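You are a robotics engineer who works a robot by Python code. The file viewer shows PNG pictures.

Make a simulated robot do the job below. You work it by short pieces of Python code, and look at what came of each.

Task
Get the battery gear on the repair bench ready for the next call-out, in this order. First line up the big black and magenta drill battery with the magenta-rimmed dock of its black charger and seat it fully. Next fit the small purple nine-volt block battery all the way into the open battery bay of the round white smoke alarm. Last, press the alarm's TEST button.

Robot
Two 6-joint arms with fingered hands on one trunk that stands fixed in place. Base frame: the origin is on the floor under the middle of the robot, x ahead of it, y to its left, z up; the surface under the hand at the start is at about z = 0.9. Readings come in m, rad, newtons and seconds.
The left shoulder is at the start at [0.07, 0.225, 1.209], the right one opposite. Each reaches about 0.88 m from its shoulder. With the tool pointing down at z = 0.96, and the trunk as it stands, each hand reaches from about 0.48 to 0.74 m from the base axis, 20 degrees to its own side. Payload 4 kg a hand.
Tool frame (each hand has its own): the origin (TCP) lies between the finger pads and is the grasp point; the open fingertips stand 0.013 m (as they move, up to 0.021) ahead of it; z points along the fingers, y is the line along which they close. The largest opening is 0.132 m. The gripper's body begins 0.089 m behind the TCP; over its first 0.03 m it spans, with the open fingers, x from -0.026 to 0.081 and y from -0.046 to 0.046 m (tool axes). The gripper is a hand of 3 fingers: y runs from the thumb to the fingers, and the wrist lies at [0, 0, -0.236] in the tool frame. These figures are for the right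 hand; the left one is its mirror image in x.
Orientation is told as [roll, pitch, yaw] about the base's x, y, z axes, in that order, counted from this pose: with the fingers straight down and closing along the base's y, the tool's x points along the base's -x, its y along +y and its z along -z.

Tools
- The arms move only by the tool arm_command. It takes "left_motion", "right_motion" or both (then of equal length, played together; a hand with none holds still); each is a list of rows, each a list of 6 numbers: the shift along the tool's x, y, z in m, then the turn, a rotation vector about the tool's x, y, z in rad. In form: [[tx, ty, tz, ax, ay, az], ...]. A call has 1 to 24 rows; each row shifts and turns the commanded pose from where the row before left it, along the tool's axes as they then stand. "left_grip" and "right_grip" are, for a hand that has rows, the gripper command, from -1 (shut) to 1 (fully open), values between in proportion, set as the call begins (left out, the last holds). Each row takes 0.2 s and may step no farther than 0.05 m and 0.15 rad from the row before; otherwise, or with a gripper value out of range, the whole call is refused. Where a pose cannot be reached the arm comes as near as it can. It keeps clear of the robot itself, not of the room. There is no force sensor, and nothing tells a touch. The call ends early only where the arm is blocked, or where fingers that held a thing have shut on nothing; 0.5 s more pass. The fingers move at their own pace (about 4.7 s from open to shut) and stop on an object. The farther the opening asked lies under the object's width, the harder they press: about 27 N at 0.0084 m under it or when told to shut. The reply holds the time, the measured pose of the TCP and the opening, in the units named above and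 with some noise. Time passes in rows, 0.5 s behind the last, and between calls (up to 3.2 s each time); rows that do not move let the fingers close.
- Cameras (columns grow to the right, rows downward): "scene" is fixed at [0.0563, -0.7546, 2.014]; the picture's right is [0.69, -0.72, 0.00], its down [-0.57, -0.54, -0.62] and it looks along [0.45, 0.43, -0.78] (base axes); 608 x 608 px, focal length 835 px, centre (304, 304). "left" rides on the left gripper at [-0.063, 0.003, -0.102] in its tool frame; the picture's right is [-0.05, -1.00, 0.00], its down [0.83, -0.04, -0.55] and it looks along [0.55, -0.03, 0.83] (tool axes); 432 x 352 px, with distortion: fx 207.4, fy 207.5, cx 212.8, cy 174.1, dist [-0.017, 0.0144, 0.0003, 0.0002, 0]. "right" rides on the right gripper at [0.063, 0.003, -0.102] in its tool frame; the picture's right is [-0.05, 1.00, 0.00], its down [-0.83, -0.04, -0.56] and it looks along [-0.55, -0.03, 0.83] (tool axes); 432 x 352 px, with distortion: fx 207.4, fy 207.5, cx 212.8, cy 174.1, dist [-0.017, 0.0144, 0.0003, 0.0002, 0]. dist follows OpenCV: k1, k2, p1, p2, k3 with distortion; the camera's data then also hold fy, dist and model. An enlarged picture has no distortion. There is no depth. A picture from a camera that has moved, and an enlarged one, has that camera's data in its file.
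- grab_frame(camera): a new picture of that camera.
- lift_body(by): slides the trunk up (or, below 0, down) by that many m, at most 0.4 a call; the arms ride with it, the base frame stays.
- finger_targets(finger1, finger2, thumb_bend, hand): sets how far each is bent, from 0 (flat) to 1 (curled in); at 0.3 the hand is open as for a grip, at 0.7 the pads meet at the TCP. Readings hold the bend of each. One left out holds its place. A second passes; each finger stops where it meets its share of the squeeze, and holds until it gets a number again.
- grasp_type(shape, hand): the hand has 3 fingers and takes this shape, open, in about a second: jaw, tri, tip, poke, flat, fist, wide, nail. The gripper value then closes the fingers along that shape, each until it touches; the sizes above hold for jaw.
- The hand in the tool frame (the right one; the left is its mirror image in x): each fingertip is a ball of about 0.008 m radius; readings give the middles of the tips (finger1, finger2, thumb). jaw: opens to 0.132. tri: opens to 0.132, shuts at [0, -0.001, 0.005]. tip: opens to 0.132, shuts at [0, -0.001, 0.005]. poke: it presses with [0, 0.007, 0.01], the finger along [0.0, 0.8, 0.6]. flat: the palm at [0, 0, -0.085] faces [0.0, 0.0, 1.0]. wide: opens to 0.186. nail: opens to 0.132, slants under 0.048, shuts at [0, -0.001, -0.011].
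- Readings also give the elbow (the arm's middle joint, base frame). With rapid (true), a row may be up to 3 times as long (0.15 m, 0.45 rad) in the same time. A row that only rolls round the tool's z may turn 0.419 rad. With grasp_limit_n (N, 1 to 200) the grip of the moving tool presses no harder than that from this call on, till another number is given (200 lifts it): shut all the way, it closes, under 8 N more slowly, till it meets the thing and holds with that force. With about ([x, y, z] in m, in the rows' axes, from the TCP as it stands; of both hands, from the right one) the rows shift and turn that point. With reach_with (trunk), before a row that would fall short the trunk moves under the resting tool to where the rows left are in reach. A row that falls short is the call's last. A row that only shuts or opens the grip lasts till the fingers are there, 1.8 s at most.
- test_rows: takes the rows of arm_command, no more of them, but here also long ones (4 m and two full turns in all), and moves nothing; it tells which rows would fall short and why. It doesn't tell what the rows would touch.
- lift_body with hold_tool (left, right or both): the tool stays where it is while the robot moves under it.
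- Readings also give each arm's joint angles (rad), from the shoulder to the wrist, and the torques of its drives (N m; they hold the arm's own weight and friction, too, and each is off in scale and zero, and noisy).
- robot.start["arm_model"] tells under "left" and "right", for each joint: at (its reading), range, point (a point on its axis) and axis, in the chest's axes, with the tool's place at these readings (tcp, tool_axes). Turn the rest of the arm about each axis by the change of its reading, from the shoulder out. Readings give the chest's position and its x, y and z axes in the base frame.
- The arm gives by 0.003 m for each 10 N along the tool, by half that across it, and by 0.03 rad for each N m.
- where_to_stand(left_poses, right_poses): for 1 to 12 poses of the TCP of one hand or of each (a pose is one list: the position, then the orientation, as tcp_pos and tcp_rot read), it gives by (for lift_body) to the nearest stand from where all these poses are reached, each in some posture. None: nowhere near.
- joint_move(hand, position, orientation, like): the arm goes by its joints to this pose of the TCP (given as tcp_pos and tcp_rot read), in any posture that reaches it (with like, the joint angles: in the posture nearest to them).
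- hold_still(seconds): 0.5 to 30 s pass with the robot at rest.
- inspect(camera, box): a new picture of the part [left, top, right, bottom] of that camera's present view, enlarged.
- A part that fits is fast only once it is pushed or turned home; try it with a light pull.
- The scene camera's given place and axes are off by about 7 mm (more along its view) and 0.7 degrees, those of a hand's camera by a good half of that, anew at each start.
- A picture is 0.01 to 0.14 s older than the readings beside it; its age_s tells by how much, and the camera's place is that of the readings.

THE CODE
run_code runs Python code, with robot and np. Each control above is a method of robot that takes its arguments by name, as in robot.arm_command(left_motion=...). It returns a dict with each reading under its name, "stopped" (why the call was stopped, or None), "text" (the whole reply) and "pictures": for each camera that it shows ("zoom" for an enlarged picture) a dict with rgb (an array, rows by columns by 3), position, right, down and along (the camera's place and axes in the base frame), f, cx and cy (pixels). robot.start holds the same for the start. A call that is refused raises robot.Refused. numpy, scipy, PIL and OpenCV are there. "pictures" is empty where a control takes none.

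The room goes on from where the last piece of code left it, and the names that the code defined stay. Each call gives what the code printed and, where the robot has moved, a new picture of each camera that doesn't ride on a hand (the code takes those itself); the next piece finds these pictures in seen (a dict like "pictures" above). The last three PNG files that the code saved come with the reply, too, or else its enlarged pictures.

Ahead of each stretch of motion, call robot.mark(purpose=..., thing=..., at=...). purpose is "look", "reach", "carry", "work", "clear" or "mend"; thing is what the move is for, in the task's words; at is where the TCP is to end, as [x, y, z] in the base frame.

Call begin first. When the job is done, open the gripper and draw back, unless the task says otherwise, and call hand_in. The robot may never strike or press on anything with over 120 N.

Request:
begin()

```text
The code runs in /workdir/runs/start0.
time: 0.0
left_tcp_pos: [0.6611, 0.224, 1.1124]
left_tcp_rot: [-0.001, 0.001, -0.002]
left_opening: 0.1319
left_shape: jaw
left_bend: [0.3, 0.3, 0.3]
left_fingertips: [[-0.0117, 0.0734, 0.0045], [0.0124, 0.0739, 0.0054], [-0.0004, -0.0749, 0.0041]]
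left_joint angles: [2.353, 0.0, 0.0, 1.047, 0.0, -1.286, 1.571]
left_joint torques: [16.62, -0.12, -0.3, -5.86, 0.08, 0.09, 0.04]
left_elbow: [0.3199, 0.2244, 1.4134]
right_tcp_pos: [0.6612, -0.225, 1.1124]
right_tcp_rot: [-0.001, 0.0, -0.001]
right_opening: 0.132
right_shape: jaw
right_bend: [0.3, 0.3, 0.3]
right_fingertips: [[0.0127, 0.0743, 0.0049], [-0.0123, 0.0737, 0.0051], [0.0005, -0.075, 0.0036]]
right_joint angles: [2.353, 0.0, 0.0, 1.045, 0.0, -1.288, -1.571]
right_joint torques: [18.37, -0.09, 1.31, -5.17, -0.25, 0.03, 0.08]
right_elbow: [0.3212, -0.2274, 1.4149]
trunk travel left (down, up): [-0.742, 0.098]
chest position: [0.0229, 0.0009, 1.2087]
chest axes: [[0.9998, 0.0, -0.0193], [0.0, 1.0, 0.0], [0.0193, 0.0, 0.9998]]
at 0 s; pictures: scene
```

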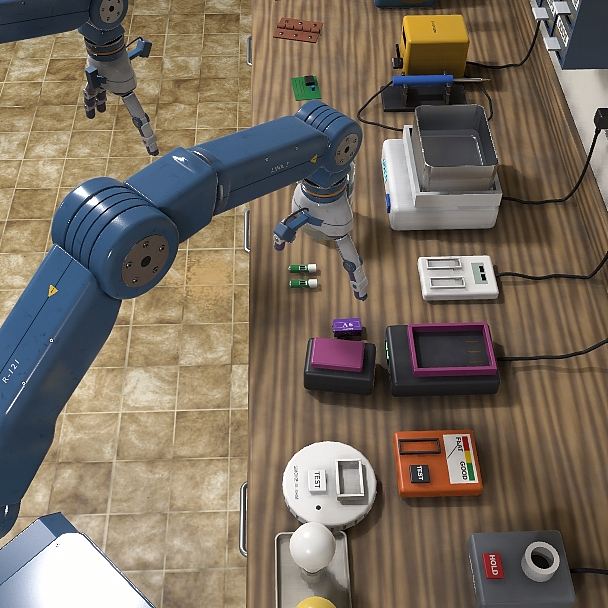

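```python
from PIL import Image
import pickle, json
print(robot.start.keys())
for k,v in robot.start.items():
    if k not in('pictures',): print(k,v)
p=robot.start['pictures']['scene']
print({k:v for k,v in p.items() if k!='rgb'})
zs={}
for n,b in dict(a=[290,280,420,410],b=[375,285,515,425],c=[270,425,390,545]).items():
    r=robot.inspect(camera='scene',box=b)
    z=r['pictures']['zoom']; zs[n]=z
    print({k:v for k,v in z.items() if k!='rgb'}, z['rgb'].shape)
```

```text
dict_keys(['stopped', 'text', 'time', 'left_tcp_pos', 'left_tcp_rot', 'left_opening', 'left_shape', 'left_bend', 'left_fingertips', 'left_joint angles', 'left_joint torques', 'left_elbow', 'right_tcp_pos', 'right_tcp_rot', 'right_opening', 'right_shape', 'right_bend', 'right_fingertips', 'right_joint angles', 'right_joint torques', 'right_elbow', 'trunk travel left (down, up)', 'chest position', 'chest axes', 'pictures', 'arm_model'])
stopped None
text time: 0.0
left_tcp_pos: [0.6611, 0.224, 1.1124]
left_tcp_rot: [-0.001, 0.001, -0.002]
left_opening: 0.1319
left_shape: jaw
left_bend: [0.3, 0.3, 0.3]
left_fingertips: [[-0.0117, 0.0734, 0.0045], [0.0124, 0.0739, 0.0054], [-0.0004, -0.0749, 0.0041]]
left_joint angles: [2.353, 0.0, 0.0, 1.047, 0.0, -1.286, 1.571]
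left_joint torques: [16.62, -0.12, -0.3, -5.86, 0.08, 0.09, 0.04]
left_elbow: [0.3199, 0.2244, 1.4134]
right_tcp_pos: [0.6612, -0.225, 1.1124]
right_tcp_rot: [-0.001, 0.0, -0.001]
right_opening: 0.132
right_shape: jaw
right_bend: [0.3, 0.3, 0.3]
right_fingertips: [[0.0127, 0.0743, 0.0049], [-0.0123, 0.0737, 0.0051], [0.0005, -0.075, 0.0036]]
right_joint angles: [2.353, 0.0, 0.0, 1.045, 0.0, -1.288, -1.571]
right_joint torques: [18.37, -0.09, 1.31, -5.17, -0.25, 0.03, 0.08]
right_elbow: [0.3212, -0.2274, 1.4149]
trunk travel left (down, up): [-0.742, 0.098]
chest position: [0.0229, 0.0009, 1.2087]
chest axes: [[0.9998, 0.0, -0.0193], [0.0, 1.0, 0.0], [0.0193, 0.0, 0.9998]]
time 0.0
left_tcp_pos [0.6611, 0.224, 1.1124]
left_tcp_rot [-0.001, 0.001, -0.002]
left_opening 0.1319
left_shape jaw
left_bend [0.3, 0.3, 0.3]
left_fingertips [[-0.0117, 0.0734, 0.0045], [0.0124, 0.0739, 0.0054], [-0.0004, -0.0749, 0.0041]]
left_joint angles [2.353, 0.0, 0.0, 1.047, 0.0, -1.286, 1.571]
left_joint torques [16.62, -0.12, -0.3, -5.86, 0.08, 0.09, 0.04]
left_elbow [0.3199, 0.2244, 1.4134]
right_tcp_pos [0.6612, -0.225, 1.1124]
right_tcp_rot [-0.001, 0.0, -0.001]
right_opening 0.132
right_shape jaw
right_bend [0.3, 0.3, 0.3]
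right_fingertips [[0.0127, 0.0743, 0.0049], [-0.0123, 0.0737, 0.0051], [0.0005, -0.075, 0.0036]]
right_joint angles [2.353, 0.0, 0.0, 1.045, 0.0, -1.288, -1.571]
right_joint torques [18.37, -0.09, 1.31, -5.17, -0.25, 0.03, 0.08]
right_elbow [0.3212, -0.2274, 1.4149]
trunk travel left (down, up) [-0.742, 0.098]
chest position [0.0229, 0.0009, 1.2087]
chest axes [[0.9998, 0.0, -0.0193], [0.0, 1.0, 0.0], [0.0193, 0.0, 0.9998]]
arm_model {'left': {'at': [2.3534, -0.00035, 0.0, 1.04772, 0.0, -1.28596, 1.57149], 'range': [[-1.15192, 2.96706], [-0.40143, 2.56563], [0.0, 0.0], [0.03491, 2.51327], [-2.86234, 2.86234], [-2.00713, 2.00713], [-3.00197, 3.00197]], 'point': [[0.0466, 0.155, 0.0013], [0.0466, 0.225, 0.0013], [0.1139, 0.2249, 0.0709], [0.2924, 0.2248, 0.2123], [0.3983, 0.2248, 0.2167], [0.6076, 0.2248, 0.1642], [0.6098, 0.2248, 0.1092]], 'axis': [[0.0, -1.0, 0.0], [-0.7187, 0.0, 0.6953], [0.0, 0.0, 0.0], [0.0003, 1.0, 0.0003], [-0.9699, 0.0002, 0.2433], [-0.0003, -1.0, -0.0003], [-0.0391, -0.0003, 0.9992]], 'slides': [False, False, False, False, False, False, False], 'tcp': [0.6169, 0.2248, -0.072], 'tool_axes': [[-0.9992, -0.0004, -0.0391], [-0.0004, 1.0, 0.0002], [0.0391, 0.0003, -0.9992]]}, 'right': {'at': [2.3527, 0.0, 0.0, 1.04528, 0.00017, -1.28735, -1.57097], 'range': [[-1.15192, 2.96706], [-0.40143, 2.56563], [0.0, 0.0], [0.03491, 2.51327], [-2.86234, 2.86234], [-2.00713, 2.00713], [-3.00197, 3.00197]], 'point': [[0.0466, -0.155, 0.0013], [0.0466, -0.225, 0.0013], [0.1139, -0.225, 0.0708], [0.2926, -0.225, 0.2121], [0.3984, -0.225, 0.2167], [0.6079, -0.225, 0.1645], [0.61, -0.225, 0.1096]], 'axis': [[0.0, -1.0, 0.0], [0.7182, 0.0, -0.6958], [0.0, 0.0, 0.0], [0.0, 1.0, 0.0], [0.9704, 0.0, -0.2417], [-0.0001, -1.0, -0.0002], [0.0393, 0.0002, -0.9992]], 'slides': [False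, False, False, False, False, False, False], 'tcp': [0.6172, -0.225, -0.0716], 'tool_axes': [[-0.9992, -0.0002, -0.0393], [-0.0002, 1.0, 0.0002], [0.0393, 0.0002, -0.9992]]}}
{'position': array([ 0.0563, -0.7546,  2.014 ]), 'right': array([ 0.6887, -0.725 ,  0.    ]), 'down': array([-0.5662, -0.5379, -0.6245]), 'along': array([ 0.4528,  0.4301, -0.781 ]), 'f': 835.2, 'cx': 304.0, 'cy': 304.0, 'age_s': 0.11}
{'position': array([ 0.0563, -0.7546,  2.014 ]), 'right': array([ 0.6887, -0.725 ,  0.    ]), 'down': array([-0.5662, -0.5379, -0.6245]), 'along': array([ 0.4528,  0.4301, -0.781 ]), 'f': 3906.3, 'cx': 65.5, 'cy': 112.2, 'age_s': 0.11} (608, 608, 3)
{'position': array([ 0.0563, -0.7546,  2.014 ]), 'right': array([ 0.6887, -0.725 ,  0.    ]), 'down': array([-0.5662, -0.5379, -0.6245]), 'along': array([ 0.4528,  0.4301, -0.781 ]), 'f': 3627.3, 'cx': -308.3, 'cy': 82.5, 'age_s': 0.11} (608, 608, 3)
{'position': array([ 0.0563, -0.7546,  2.014 ]), 'right': array([ 0.6887, -0.725 ,  0.    ]), 'down': array([-0.5662, -0.5379, -0.6245]), 'along': array([ 0.4528,  0.4301, -0.781 ]), 'f': 4231.8, 'cx': 172.3, 'cy': -613.1, 'age_s': 0.11} (608, 608, 3)
at 0 s; pictures: 002_zoom.png, 003_zoom.png, 004_zoom.png
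```

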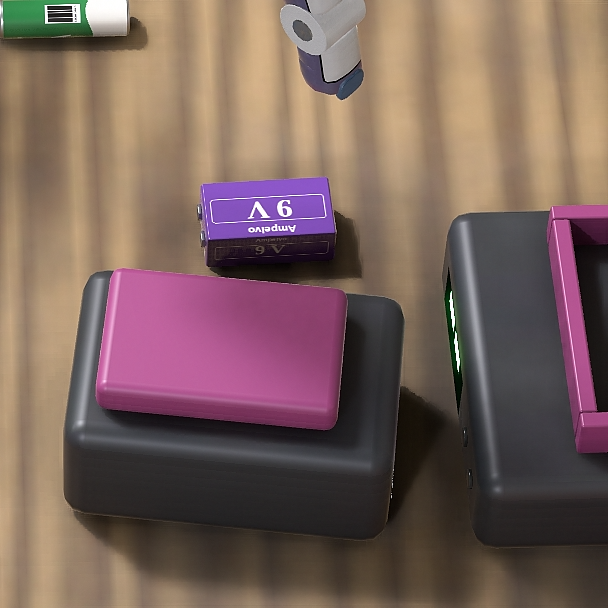

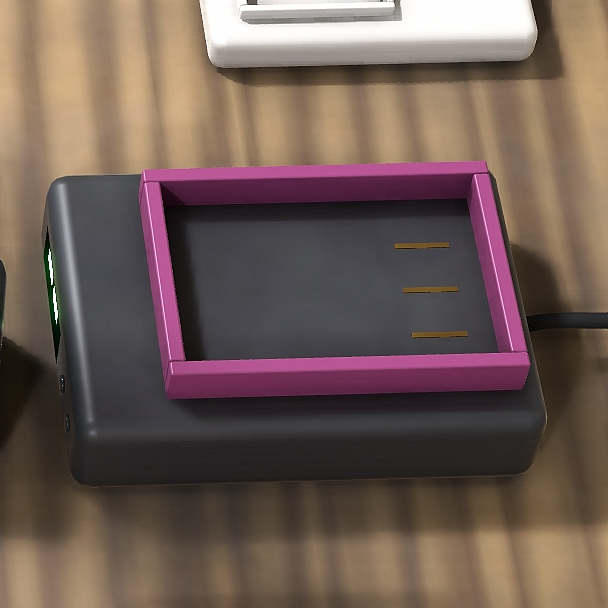

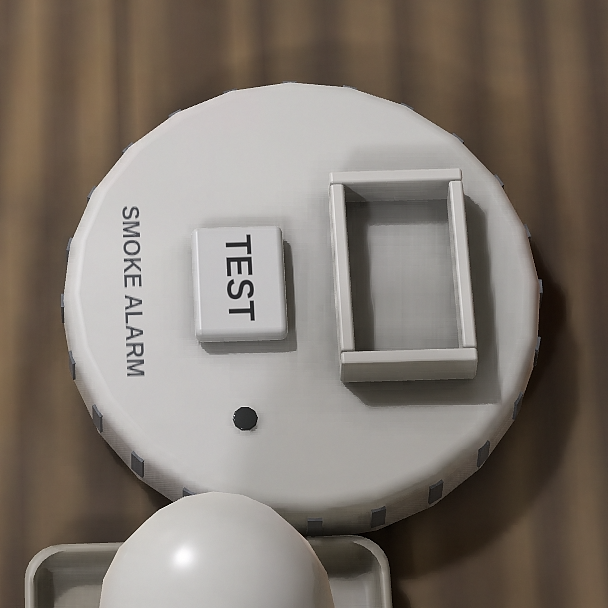

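```python
import cv2
from scipy.spatial.transform import Rotation as Rot
def ray(p,u,v):
    if 'dist' in p and p['dist'] is not None:
        K=np.array([[p['f'],0,p['cx']],[0,p.get('fy',p['f']),p['cy']],[0,0,1]])
        x,y=cv2.undistortPoints(np.array([[[u,v]]],float),K,np.array(p['dist']))[0,0]
    else:
        x,y=(u-p['cx'])/p['f'],(v-p['cy'])/p['f']
    d=np.array(p['right'])*x+np.array(p['down'])*y+np.array(p['along'])
    return np.array(p['position']),d/np.linalg.norm(d)
def onz(p,u,v,z):
    o,d=ray(p,u,v); return o+d*(z-o[2])/d[2]
def proj(p,X):
    d=np.array(X)-np.array(p['position']); z=d@np.array(p['along'])
    return np.stack([p['cx']+p['f']*(d@np.array(p['right']))/z,p['cy']+p['f']*(d@np.array(p['down']))/z],-1)
np.set_printoptions(precision=4,suppress=True)
S=robot.start['pictures']['scene']
for n,(u,v,z) in dict(drill=(338,355,.97),nine=(347,325,.917),dock=(452,348,.96),alarm=(330,482,.94),bay=(351,479,.95),test=(318,481,.95),bulb=(313,546,1.0)).items():
    print(n,onz(S,u,v,z))
for c in('right','left'):
    r=robot.grab_frame(camera=c); p=r['pictures'][c]
    print({k:v for k,v in p.items() if k!='rgb'})
    Image.fromarray(p['rgb']).resize((864,704),Image.LANCZOS).save(c+'.png')
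    zs[c+'0']=p
```

```text
drill [ 0.6251 -0.2859  0.97  ]
nine [ 0.709  -0.2324  0.917 ]
dock [ 0.7621 -0.4007  0.96  ]
alarm [ 0.4717 -0.4105  0.94  ]
bay [ 0.4914 -0.4319  0.95  ]
test [ 0.4575 -0.4005  0.95  ]
bulb [ 0.3685 -0.4738  1.    ]
{'position': array([ 0.5976, -0.2224,  1.2149]), 'right': array([ 0.0499,  0.9988, -0.0004]), 'down': array([ 0.8306, -0.0413,  0.5554]), 'along': array([ 0.5547, -0.028 , -0.8316]), 'f': 207.4, 'cx': 212.8, 'cy': 174.1, 'fy': 207.5, 'dist': array([-0.017 ,  0.0144,  0.0003,  0.0002,  0.    ]), 'model': 'radial', 'age_s': 0.087}
{'position': array([0.7233, 0.2294, 1.2137]), 'right': array([ 0.0501, -0.9987,  0.0006]), 'down': array([-0.8315, -0.0414,  0.554 ]), 'along': array([-0.5533, -0.0282, -0.8326]), 'f': 207.4, 'cx': 212.8, 'cy': 174.1, 'fy': 207.5, 'dist': array([-0.017 ,  0.0144,  0.0003,  0.0002,  0.    ]), 'model': 'radial', 'age_s': 0.102}
at 0 s; pictures: right.png, left.png
```

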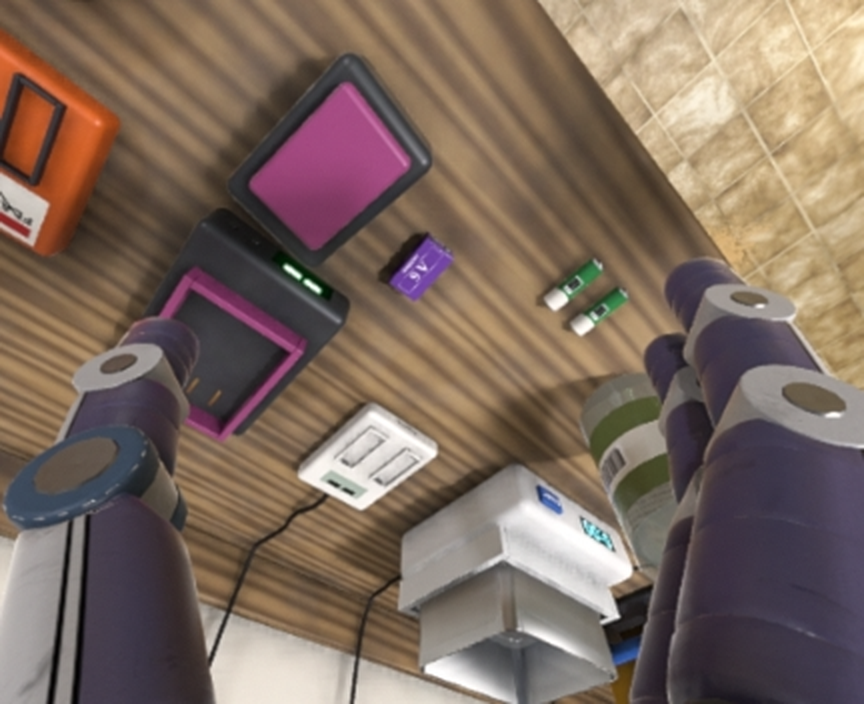

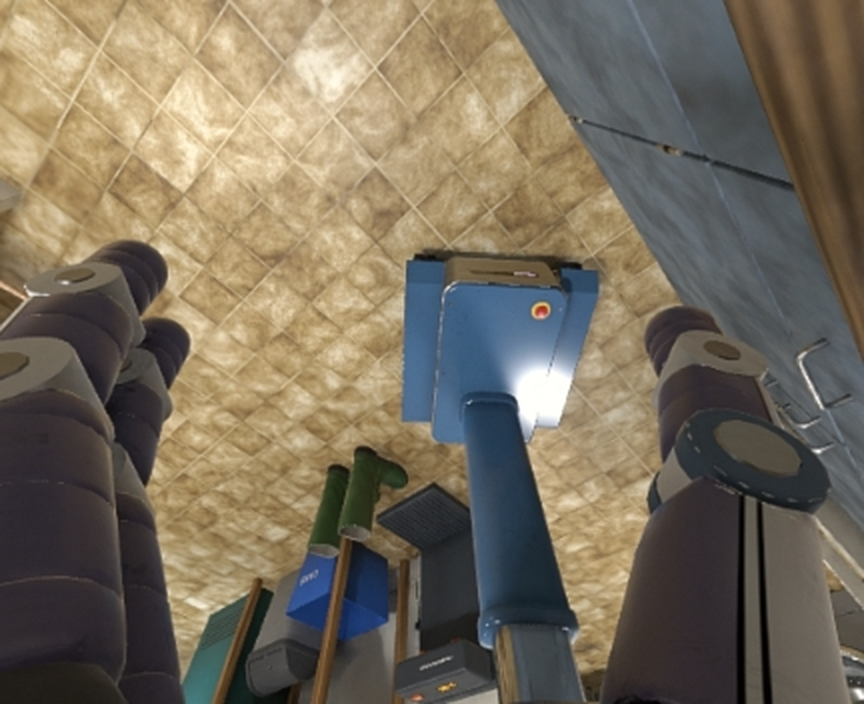

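```python
def zoom(cam,b,name):
    r=robot.inspect(camera=cam,box=b); z=r['pictures']['zoom']; zs[name]=z
    print(name,z['rgb'].shape,z['f'],z['cx'],z['cy'],z['position'])
    return z
zoom('right',[105,20,225,140],'r_drill')
zoom('right',[60,100,185,225],'r_dock')
zoom('right',[180,103,240,163],'r_nine')
```

```text
r_drill (349, 432, 3) 599.5 354.9 447.9 [ 0.5976 -0.2224  1.2149]
r_dock (349, 432, 3) 576.8 468.2 207.1 [ 0.5976 -0.2224  1.2149]
r_nine (349, 432, 3) 1204.6 232.1 413.6 [ 0.5976 -0.2224  1.2149]
at 0 s; pictures: 007_zoom.png, 008_zoom.png, 009_zoom.png
```

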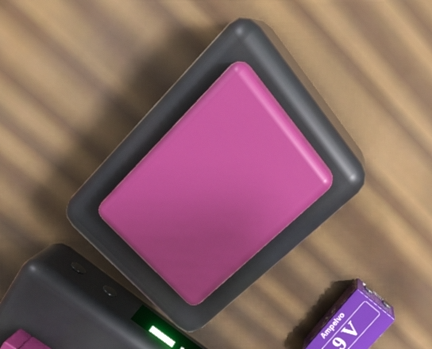

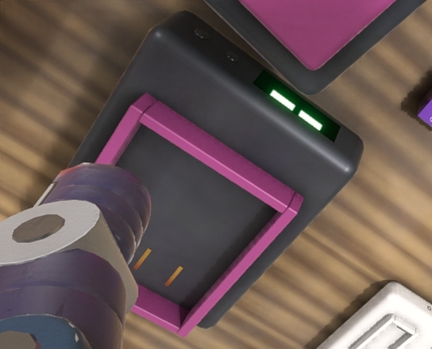

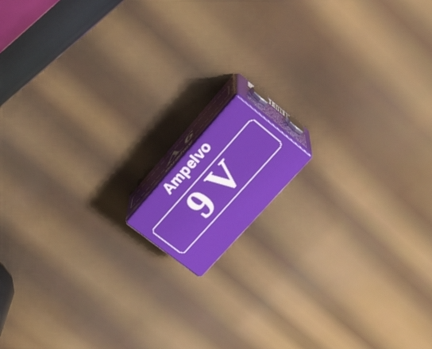

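```python
zoom('scene',[290,305,391,406],'s_drill')
zoom('scene',[402,300,503,401],'s_dock')
zoom('scene',[280,432,381,533],'s_alarm')
```

```text
s_drill (608, 608, 3) 5027.9 84.3 -6.0 [ 0.0563 -0.7546  2.014 ]
s_dock (608, 608, 3) 5027.9 -589.9 24.1 [ 0.0563 -0.7546  2.014 ]
s_alarm (608, 608, 3) 5027.9 144.5 -770.5 [ 0.0563 -0.7546  2.014 ]
at 0 s; pictures: 010_zoom.png, 011_zoom.png, 012_zoom.png
```

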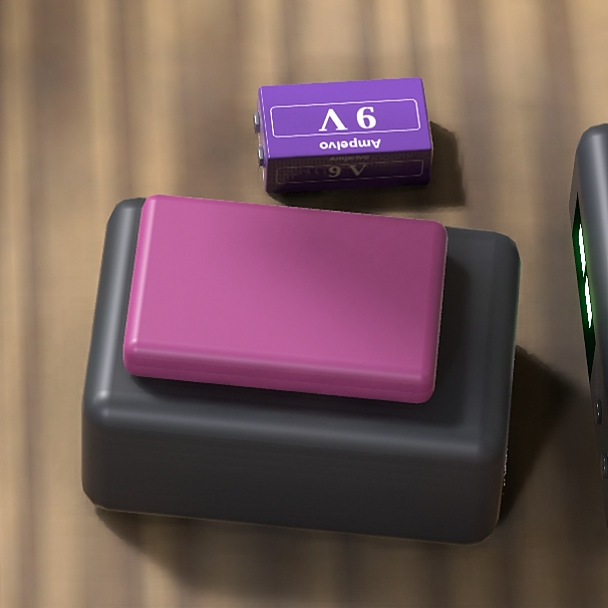

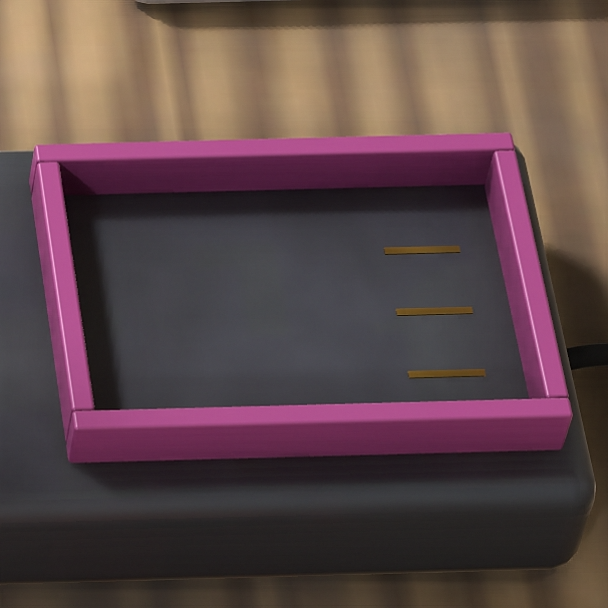

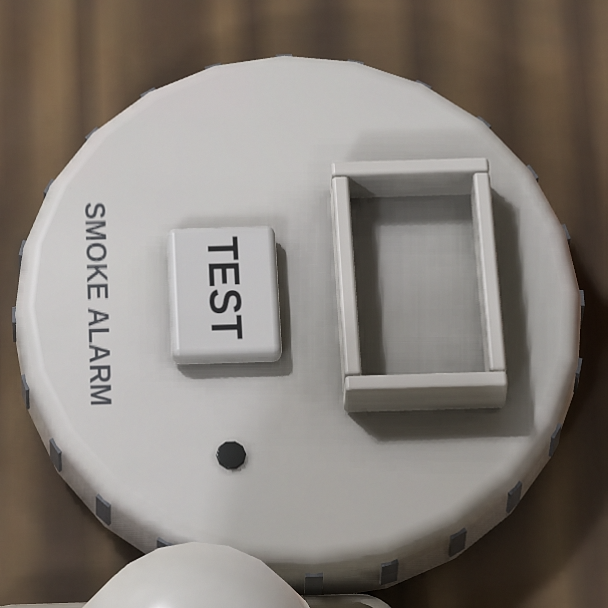

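```python
def tri(obs):
    A=np.zeros((3,3));b=np.zeros(3);rs=[]
    for p,u,v in obs:
        o,d=ray(p,u,v);M=np.eye(3)-np.outer(d,d);A+=M;b+=M@o;rs.append((o,M))
    X=np.linalg.solve(A,b)
    return X,[M@(X-o) for o,M in rs]
pairs={'9BL':('s_drill',265,158,'r_nine',237,96),'9BR':('s_drill',432,149,'r_nine',126,221),'9TL':('s_drill',259,86,'r_nine',312,154),'9TR':('s_drill',422,78,'r_nine',201,276),
'dBL':('s_dock',73,427,'r_dock',147,93),'dTL':('s_dock',36,146,'r_dock',303,197),'dTR':('s_dock',512,133,'r_dock',184,336),
'c1a':('s_dock',385,251,'r_dock',181,268),'c1b':('s_dock',460,249,'r_dock',167,285),'c2a':('s_dock',396,312,'r_dock',149,250),'c2b':('s_dock',473,310,'r_dock',137,267),
'mBL':('s_drill',130,350,'r_drill',240,64),'mTL':('s_drill',148,197,'r_drill',330,181),'mTR':('s_drill',444,225,'r_drill',194,303),'mBR':('s_drill',432,378,'r_drill',101,210)}
for k,(a,u,v,b,u2,v2) in pairs.items():
    X,r=tri([(zs[a],u,v),(zs[b],u2,v2)]);print(k,X,r[0])
for n in('r_drill','r_dock'):
    Image.fromarray(zs[n]['rgb']).resize((1296,1047),Image.BICUBIC).save(n+'.png')
```

```text
9BL [ 0.6959 -0.2237  0.9098] [ 0.0058 -0.0027  0.002 ]
9BR [ 0.7264 -0.2561  0.9158] [ 0.0056 -0.0015  0.0027]
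9TL [ 0.7132 -0.2051  0.9091] [ 0.0054 -0.0023  0.002 ]
9TR [ 0.7435 -0.2375  0.9156] [ 0.0058 -0.0012  0.0031]
dBL [ 0.6962 -0.3822  0.9517] [ 0.0023 -0.0005  0.0012]
dTL [ 0.7579 -0.319   0.954 ] [ 0.002  -0.0001  0.0013]
dTR [ 0.8449 -0.4093  0.9633] [0.004  0.001  0.0033]
c1a [ 0.8028 -0.4034  0.9479] [0.0051 0.0005 0.0037]
c1b [ 0.8169 -0.417   0.9471] [0.0047 0.0006 0.0035]
c2a [ 0.7889 -0.4175  0.9478] [0.0051 0.0003 0.0036]
c2b [ 0.8037 -0.4311  0.9457] [0.0044 0.0004 0.0032]
mBL [ 0.5974 -0.2622  0.9548] [ 0.0031 -0.0025  0.0004]
mTL [ 0.6377 -0.232   0.9537] [ 0.004  -0.0028  0.0008]
mTR [ 0.6816 -0.2954  0.9609] [ 0.0048 -0.0016  0.0022]
mBR [ 0.6424 -0.325   0.9606] [ 0.0042 -0.0018  0.0016]
at 0 s; pictures: r_drill.png, r_dock.png
```

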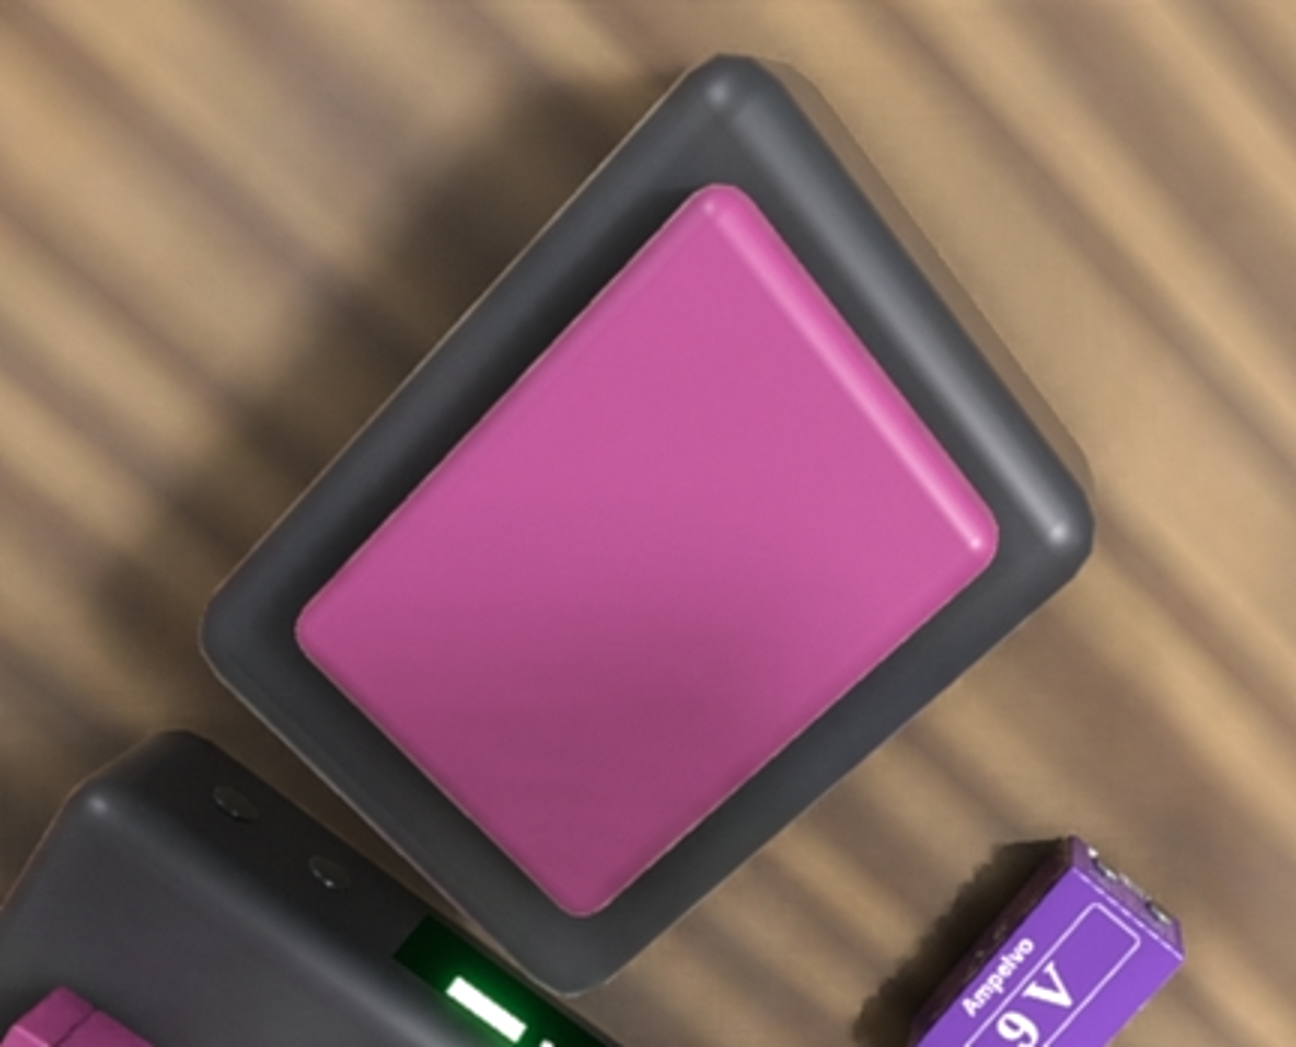

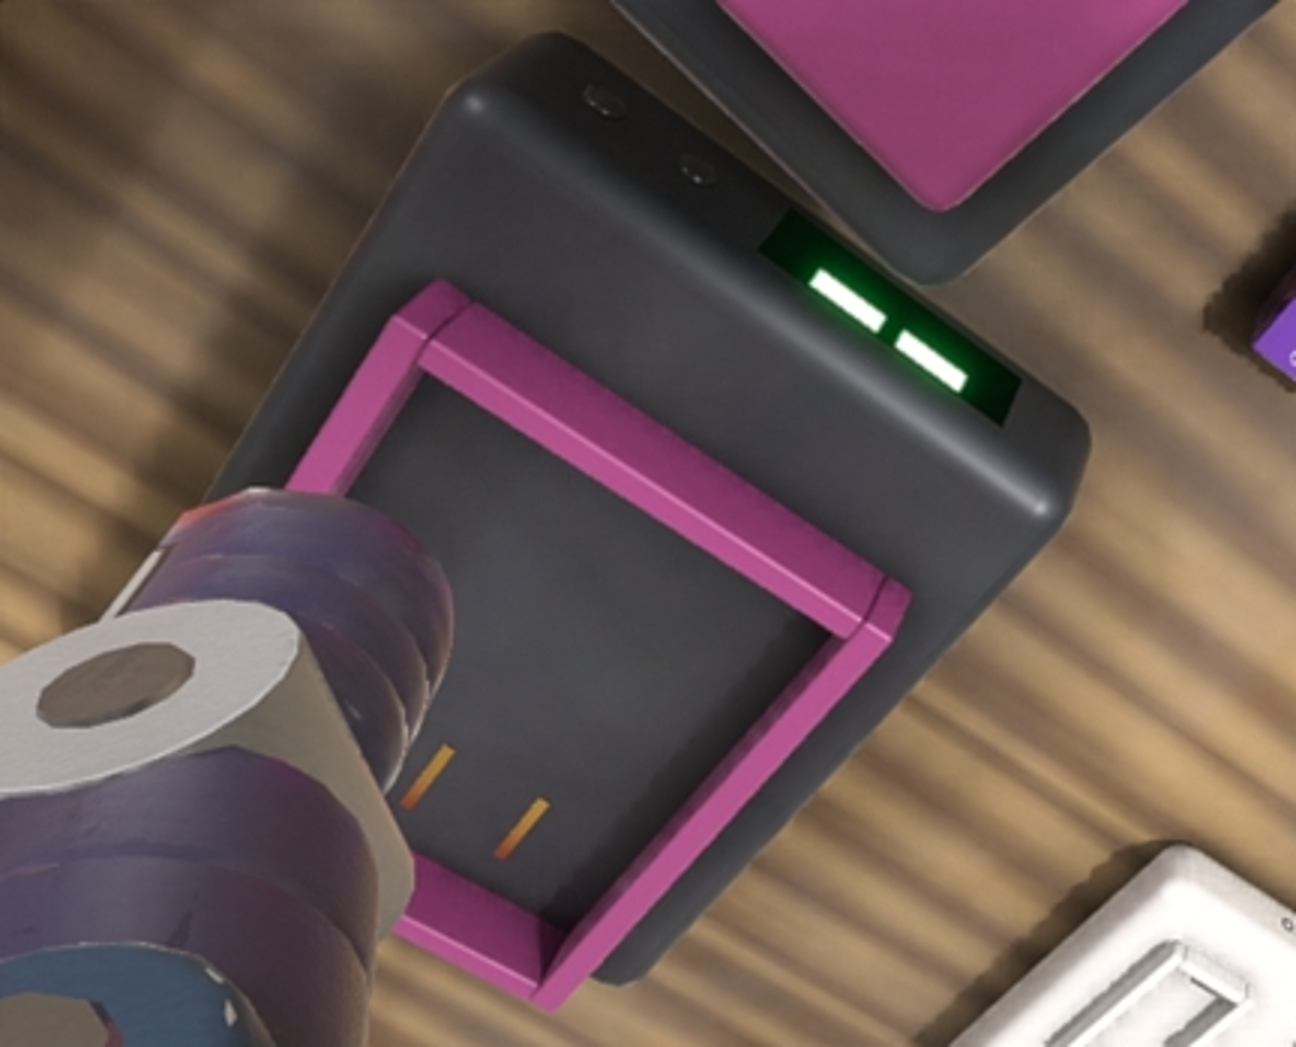

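```python
import time
def mosaic(cam,box,step,F):
    l,t,r_,b=box; sx,sy=step; tiles=[]
    nx=max(1,int(np.ceil((r_-l-sx)/(sx*0.9)))+1); ny=max(1,int(np.ceil((b-t-sy)/(sy*0.9)))+1)
    for y in np.linspace(t,b-sy,ny):
        for x in np.linspace(l,r_-sx,nx):
            x_=int(round(x));y_=int(round(y))
            tiles.append(robot.inspect(camera=cam,box=[x_,y_,x_+sx,y_+sy])['pictures']['zoom'])
    x0=min(-z['cx']/z['f'] for z in tiles);x1=max((z['rgb'].shape[1]-z['cx'])/z['f'] for z in tiles)
    y0=min(-z['cy']/z['f'] for z in tiles);y1=max((z['rgb'].shape[0]-z['cy'])/z['f'] for z in tiles)
    W,H=int((x1-x0)*F),int((y1-y0)*F);cx,cy=-x0*F,-y0*F
    acc=np.zeros((H,W,3),np.float32);w=np.zeros((H,W),np.float32)
    for z in tiles:
        s=F/z['f'];M=np.array([[s,0,s*(0.5-z['cx'])+cx-0.5],[0,s,s*(0.5-z['cy'])+cy-0.5]])
        h_,w_=z['rgb'].shape[:2];m=np.outer(np.minimum(np.arange(h_),np.arange(h_)[::-1]).clip(0,15),np.minimum(np.arange(w_),np.arange(w_)[::-1]).clip(0,15)).astype(np.float32)
        mm=cv2.warpAffine(m,M,(W,H));acc+=cv2.warpAffine(z['rgb'].astype(np.float32),M,(W,H),flags=cv2.INTER_CUBIC,borderMode=cv2.BORDER_REPLICATE)*mm[...,None];w+=mm
    out={k:np.mean([z[k] for z in tiles],0) for k in('position','right','down','along')}
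    out.update(rgb=(acc/np.maximum(w,1e-6)[...,None]).clip(0,255).astype(np.uint8),f=F,cx=cx,cy=cy,cam=cam)
    print(cam,len(tiles),'tiles',out['rgb'].shape,'tile f',tiles[0]['f'],tiles[0]['rgb'].shape,'pos sd',np.std([z['position'] for z in tiles],0))
    return out
V={}
t0=time.time()
V['h0']=mosaic('right',[0,0,340,290],(72,58),1200)
V['s0']=mosaic('scene',[265,230,520,608],(101,101),5000)
print(time.time()-t0)
Image.fromarray(V['h0']['rgb']).save('h0.png');Image.fromarray(V['s0']['rgb']).save('s0.png')
```

```text
right 36 tiles (1687, 1975, 3) tile f 1238.3 (349, 432, 3) pos sd [0. 0. 0.]
scene 15 tiles (2262, 1526, 3) tile f 5027.9 (608, 608, 3) pos sd [0. 0. 0.]
43.07729744911194
at 0 s; pictures: h0.png
```

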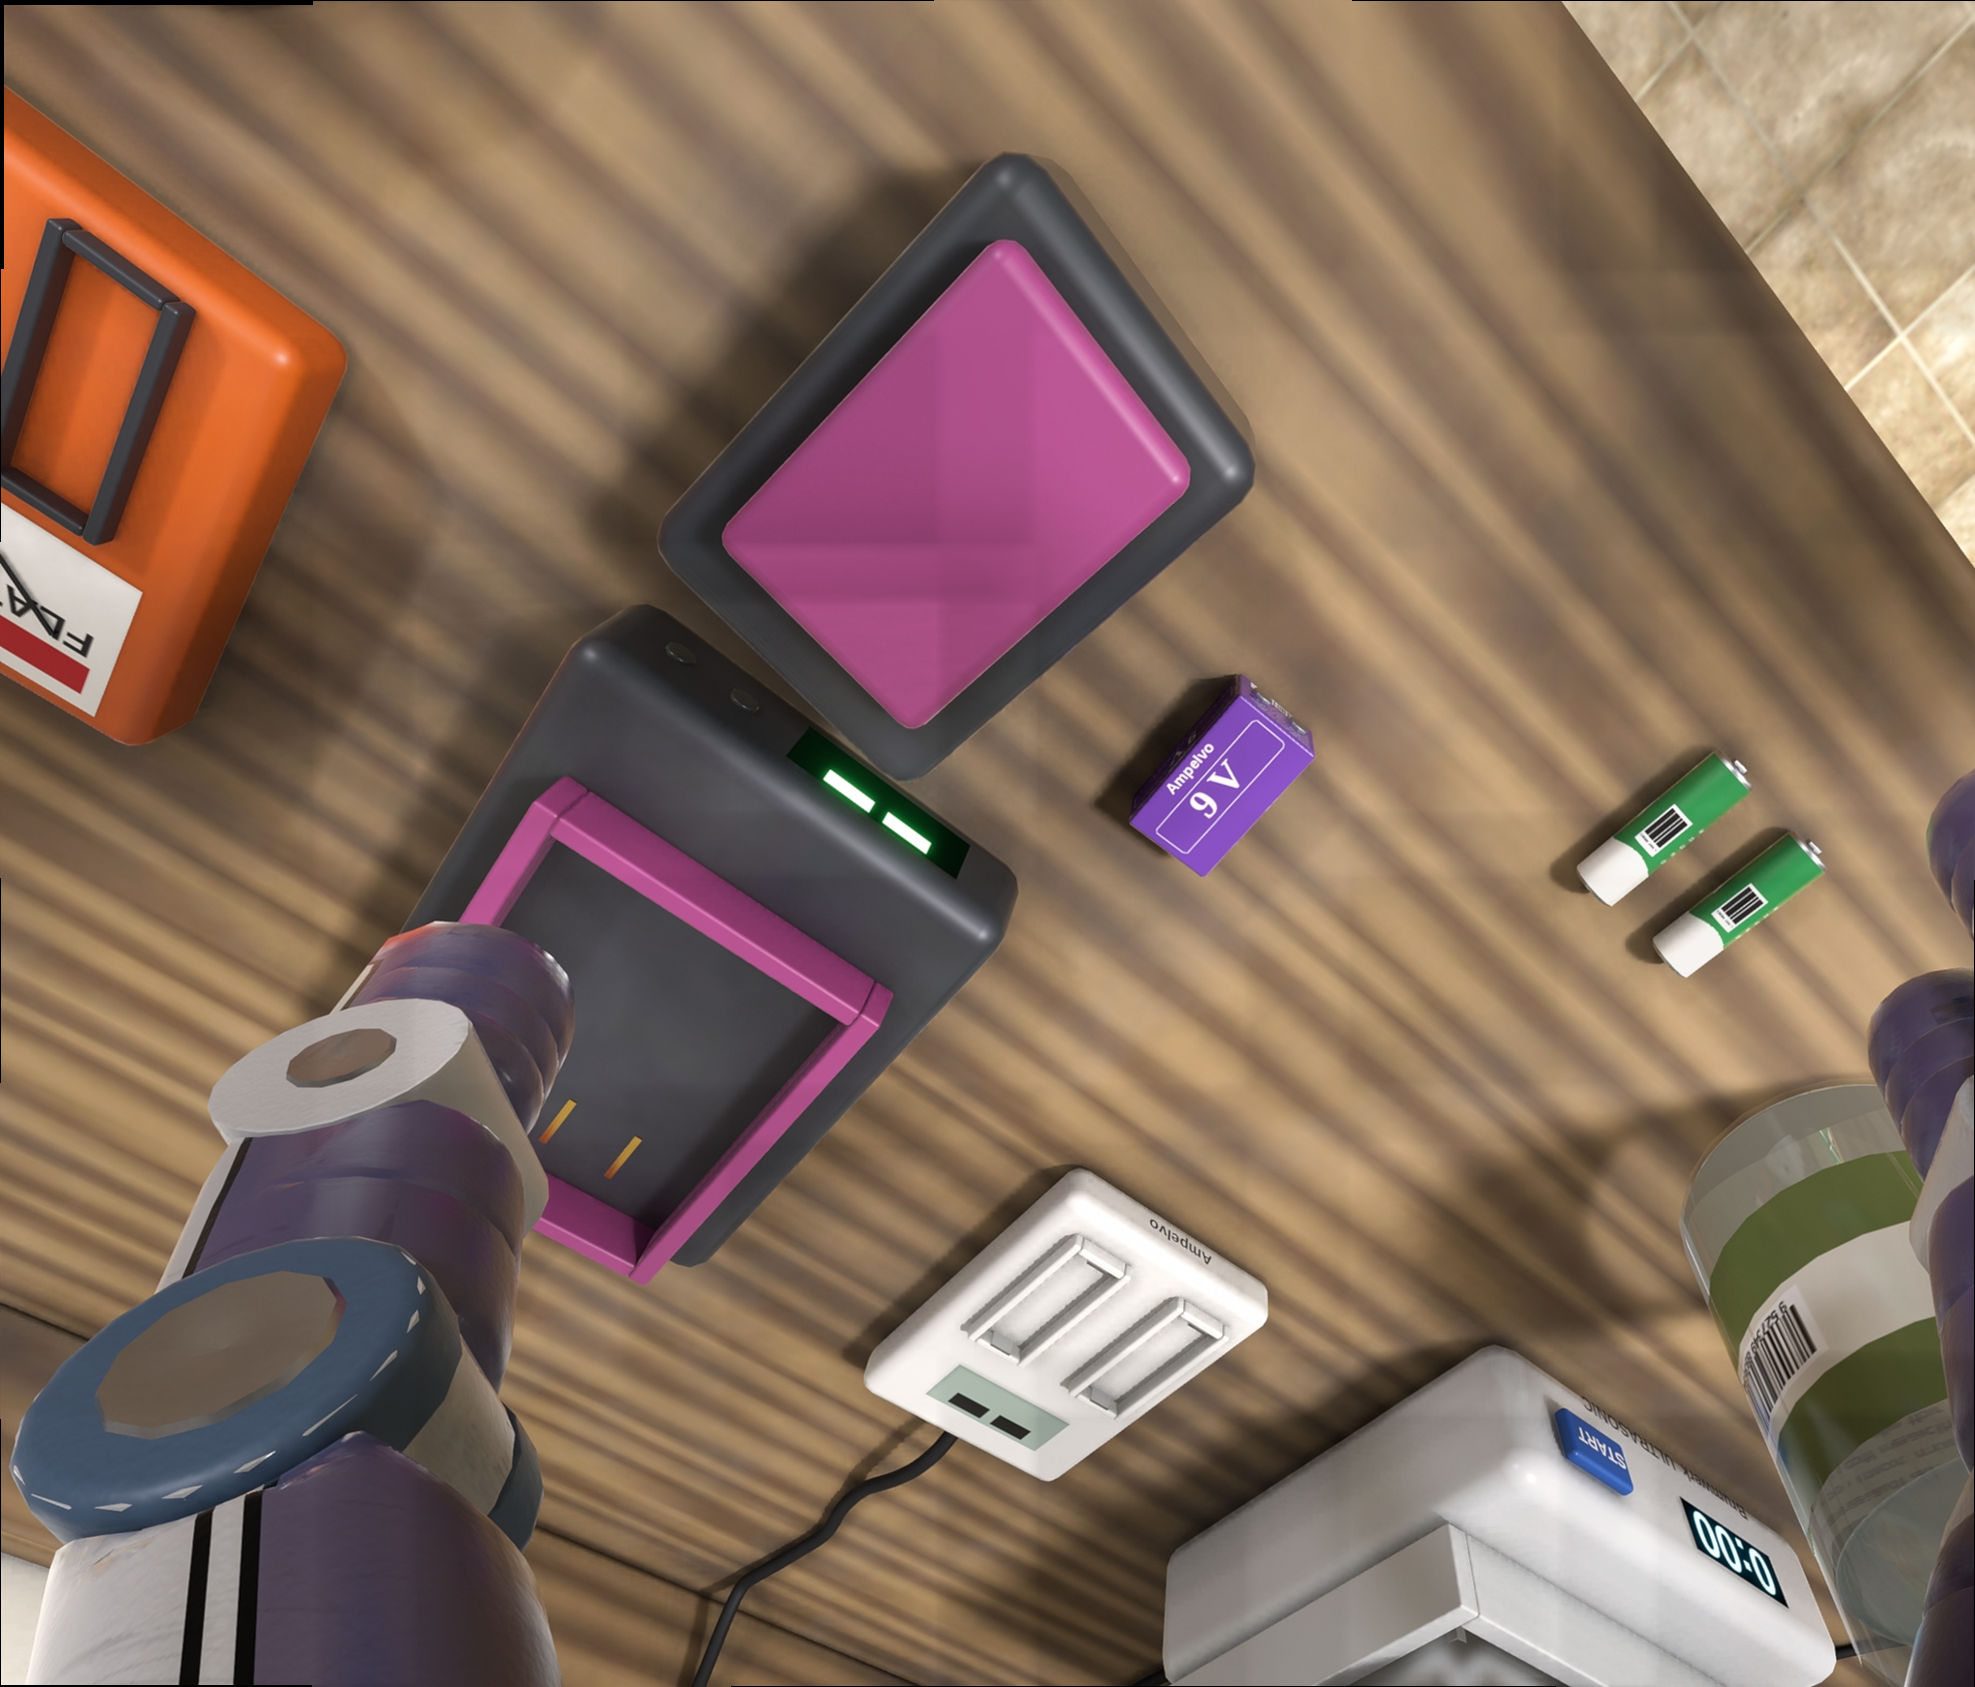

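View /workdir/runs/start0/s0.png

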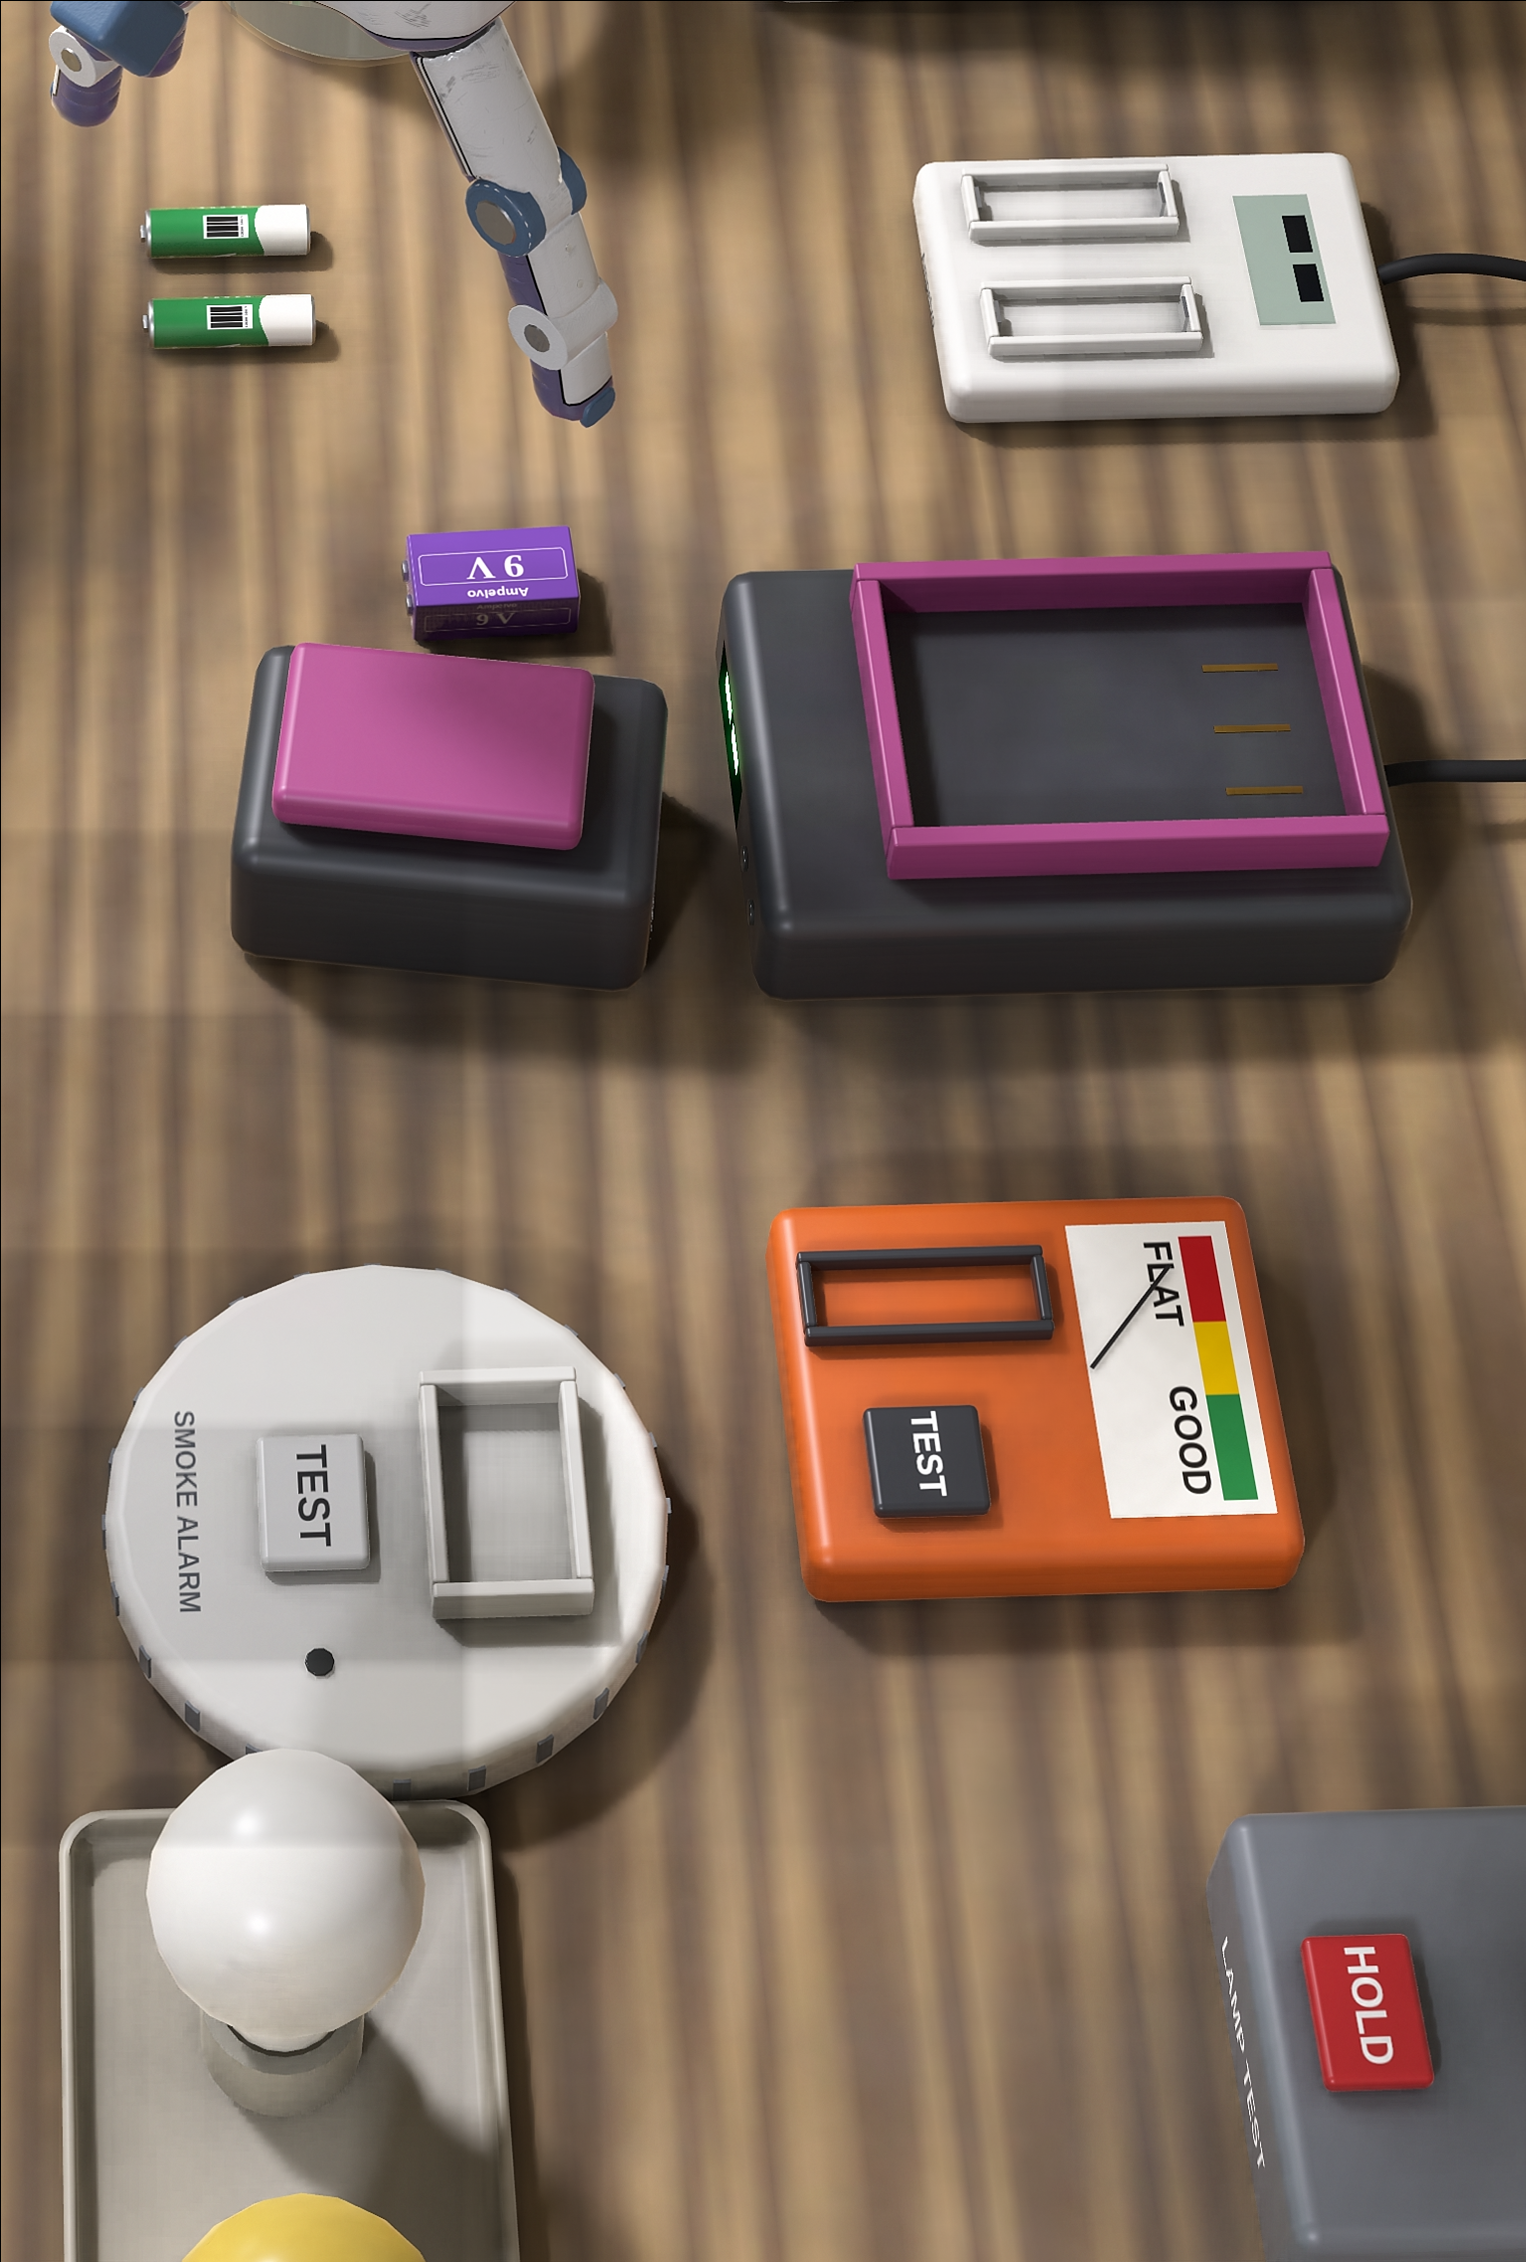

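```python
R0=np.diag([-1.,1,-1])
def rpy2R(r): return Rot.from_euler('xyz',r).as_matrix()@R0
def R2rpy(R): return Rot.from_matrix(R@R0.T).as_euler('xyz')
st=robot.start
for h in('right','left'):
    P=np.array(st[h+'_tcp_pos']);R=rpy2R(st[h+'_tcp_rot'])
    for t in st[h+'_fingertips']:
        X=P+R@np.array(t);print(h,X,proj(V['s0'],X),proj(S,X),proj(V['s0'],X+[-.0226,0,.013]))
d=np.radians
for tilt in(0,15,20,25,30,35,40,45):
    poses=[[0.64,-0.28,0.935,0,-d(tilt),d(-55)],[0.77,-0.40,0.975,0,-d(tilt),d(-46)],[0.77,-0.40,1.02,0,-d(tilt),d(-46)]]
    r=robot.where_to_stand(right_poses=poses);print(tilt,r['text'])
print(rpy2R([0,-d(30),d(-46)]))
```

```text
right [ 0.6486 -0.1507  1.1074] [112.4015  62.6262] [283.7722 240.4577] [46.3487 75.487 ]
right [ 0.6736 -0.1513  1.1072] [184.3318  11.1445] [295.7874 231.8582] [120.0777  23.0322]
right [ 0.6606 -0.3     1.1089] [601.7418 351.851 ] [365.5116 288.7698] [540.8979 370.4802]
left [0.6729 0.2974 1.1078] [-940.5975 -769.5818] [107.8792 101.4457] [-1012.3083  -770.5209]
left [0.6488 0.2979 1.1069] [-1008.2507  -729.4434] [ 96.5785 108.1504] [-1081.4489  -729.8083]
left [0.6613 0.1491 1.1084] [-636.9213 -517.2775] [158.6053 143.5906] [-707.7357 -514.4535]
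0 by: None
15 by: None
20 by: None
25 by: None
30 by: None
35 by: None
40 by: 0.0
45 by: 0.0
[[-0.6016  0.7193  0.3473]
 [ 0.623   0.6947 -0.3597]
 [-0.5     0.     -0.866 ]]
at 0 s; pictures: scene
```

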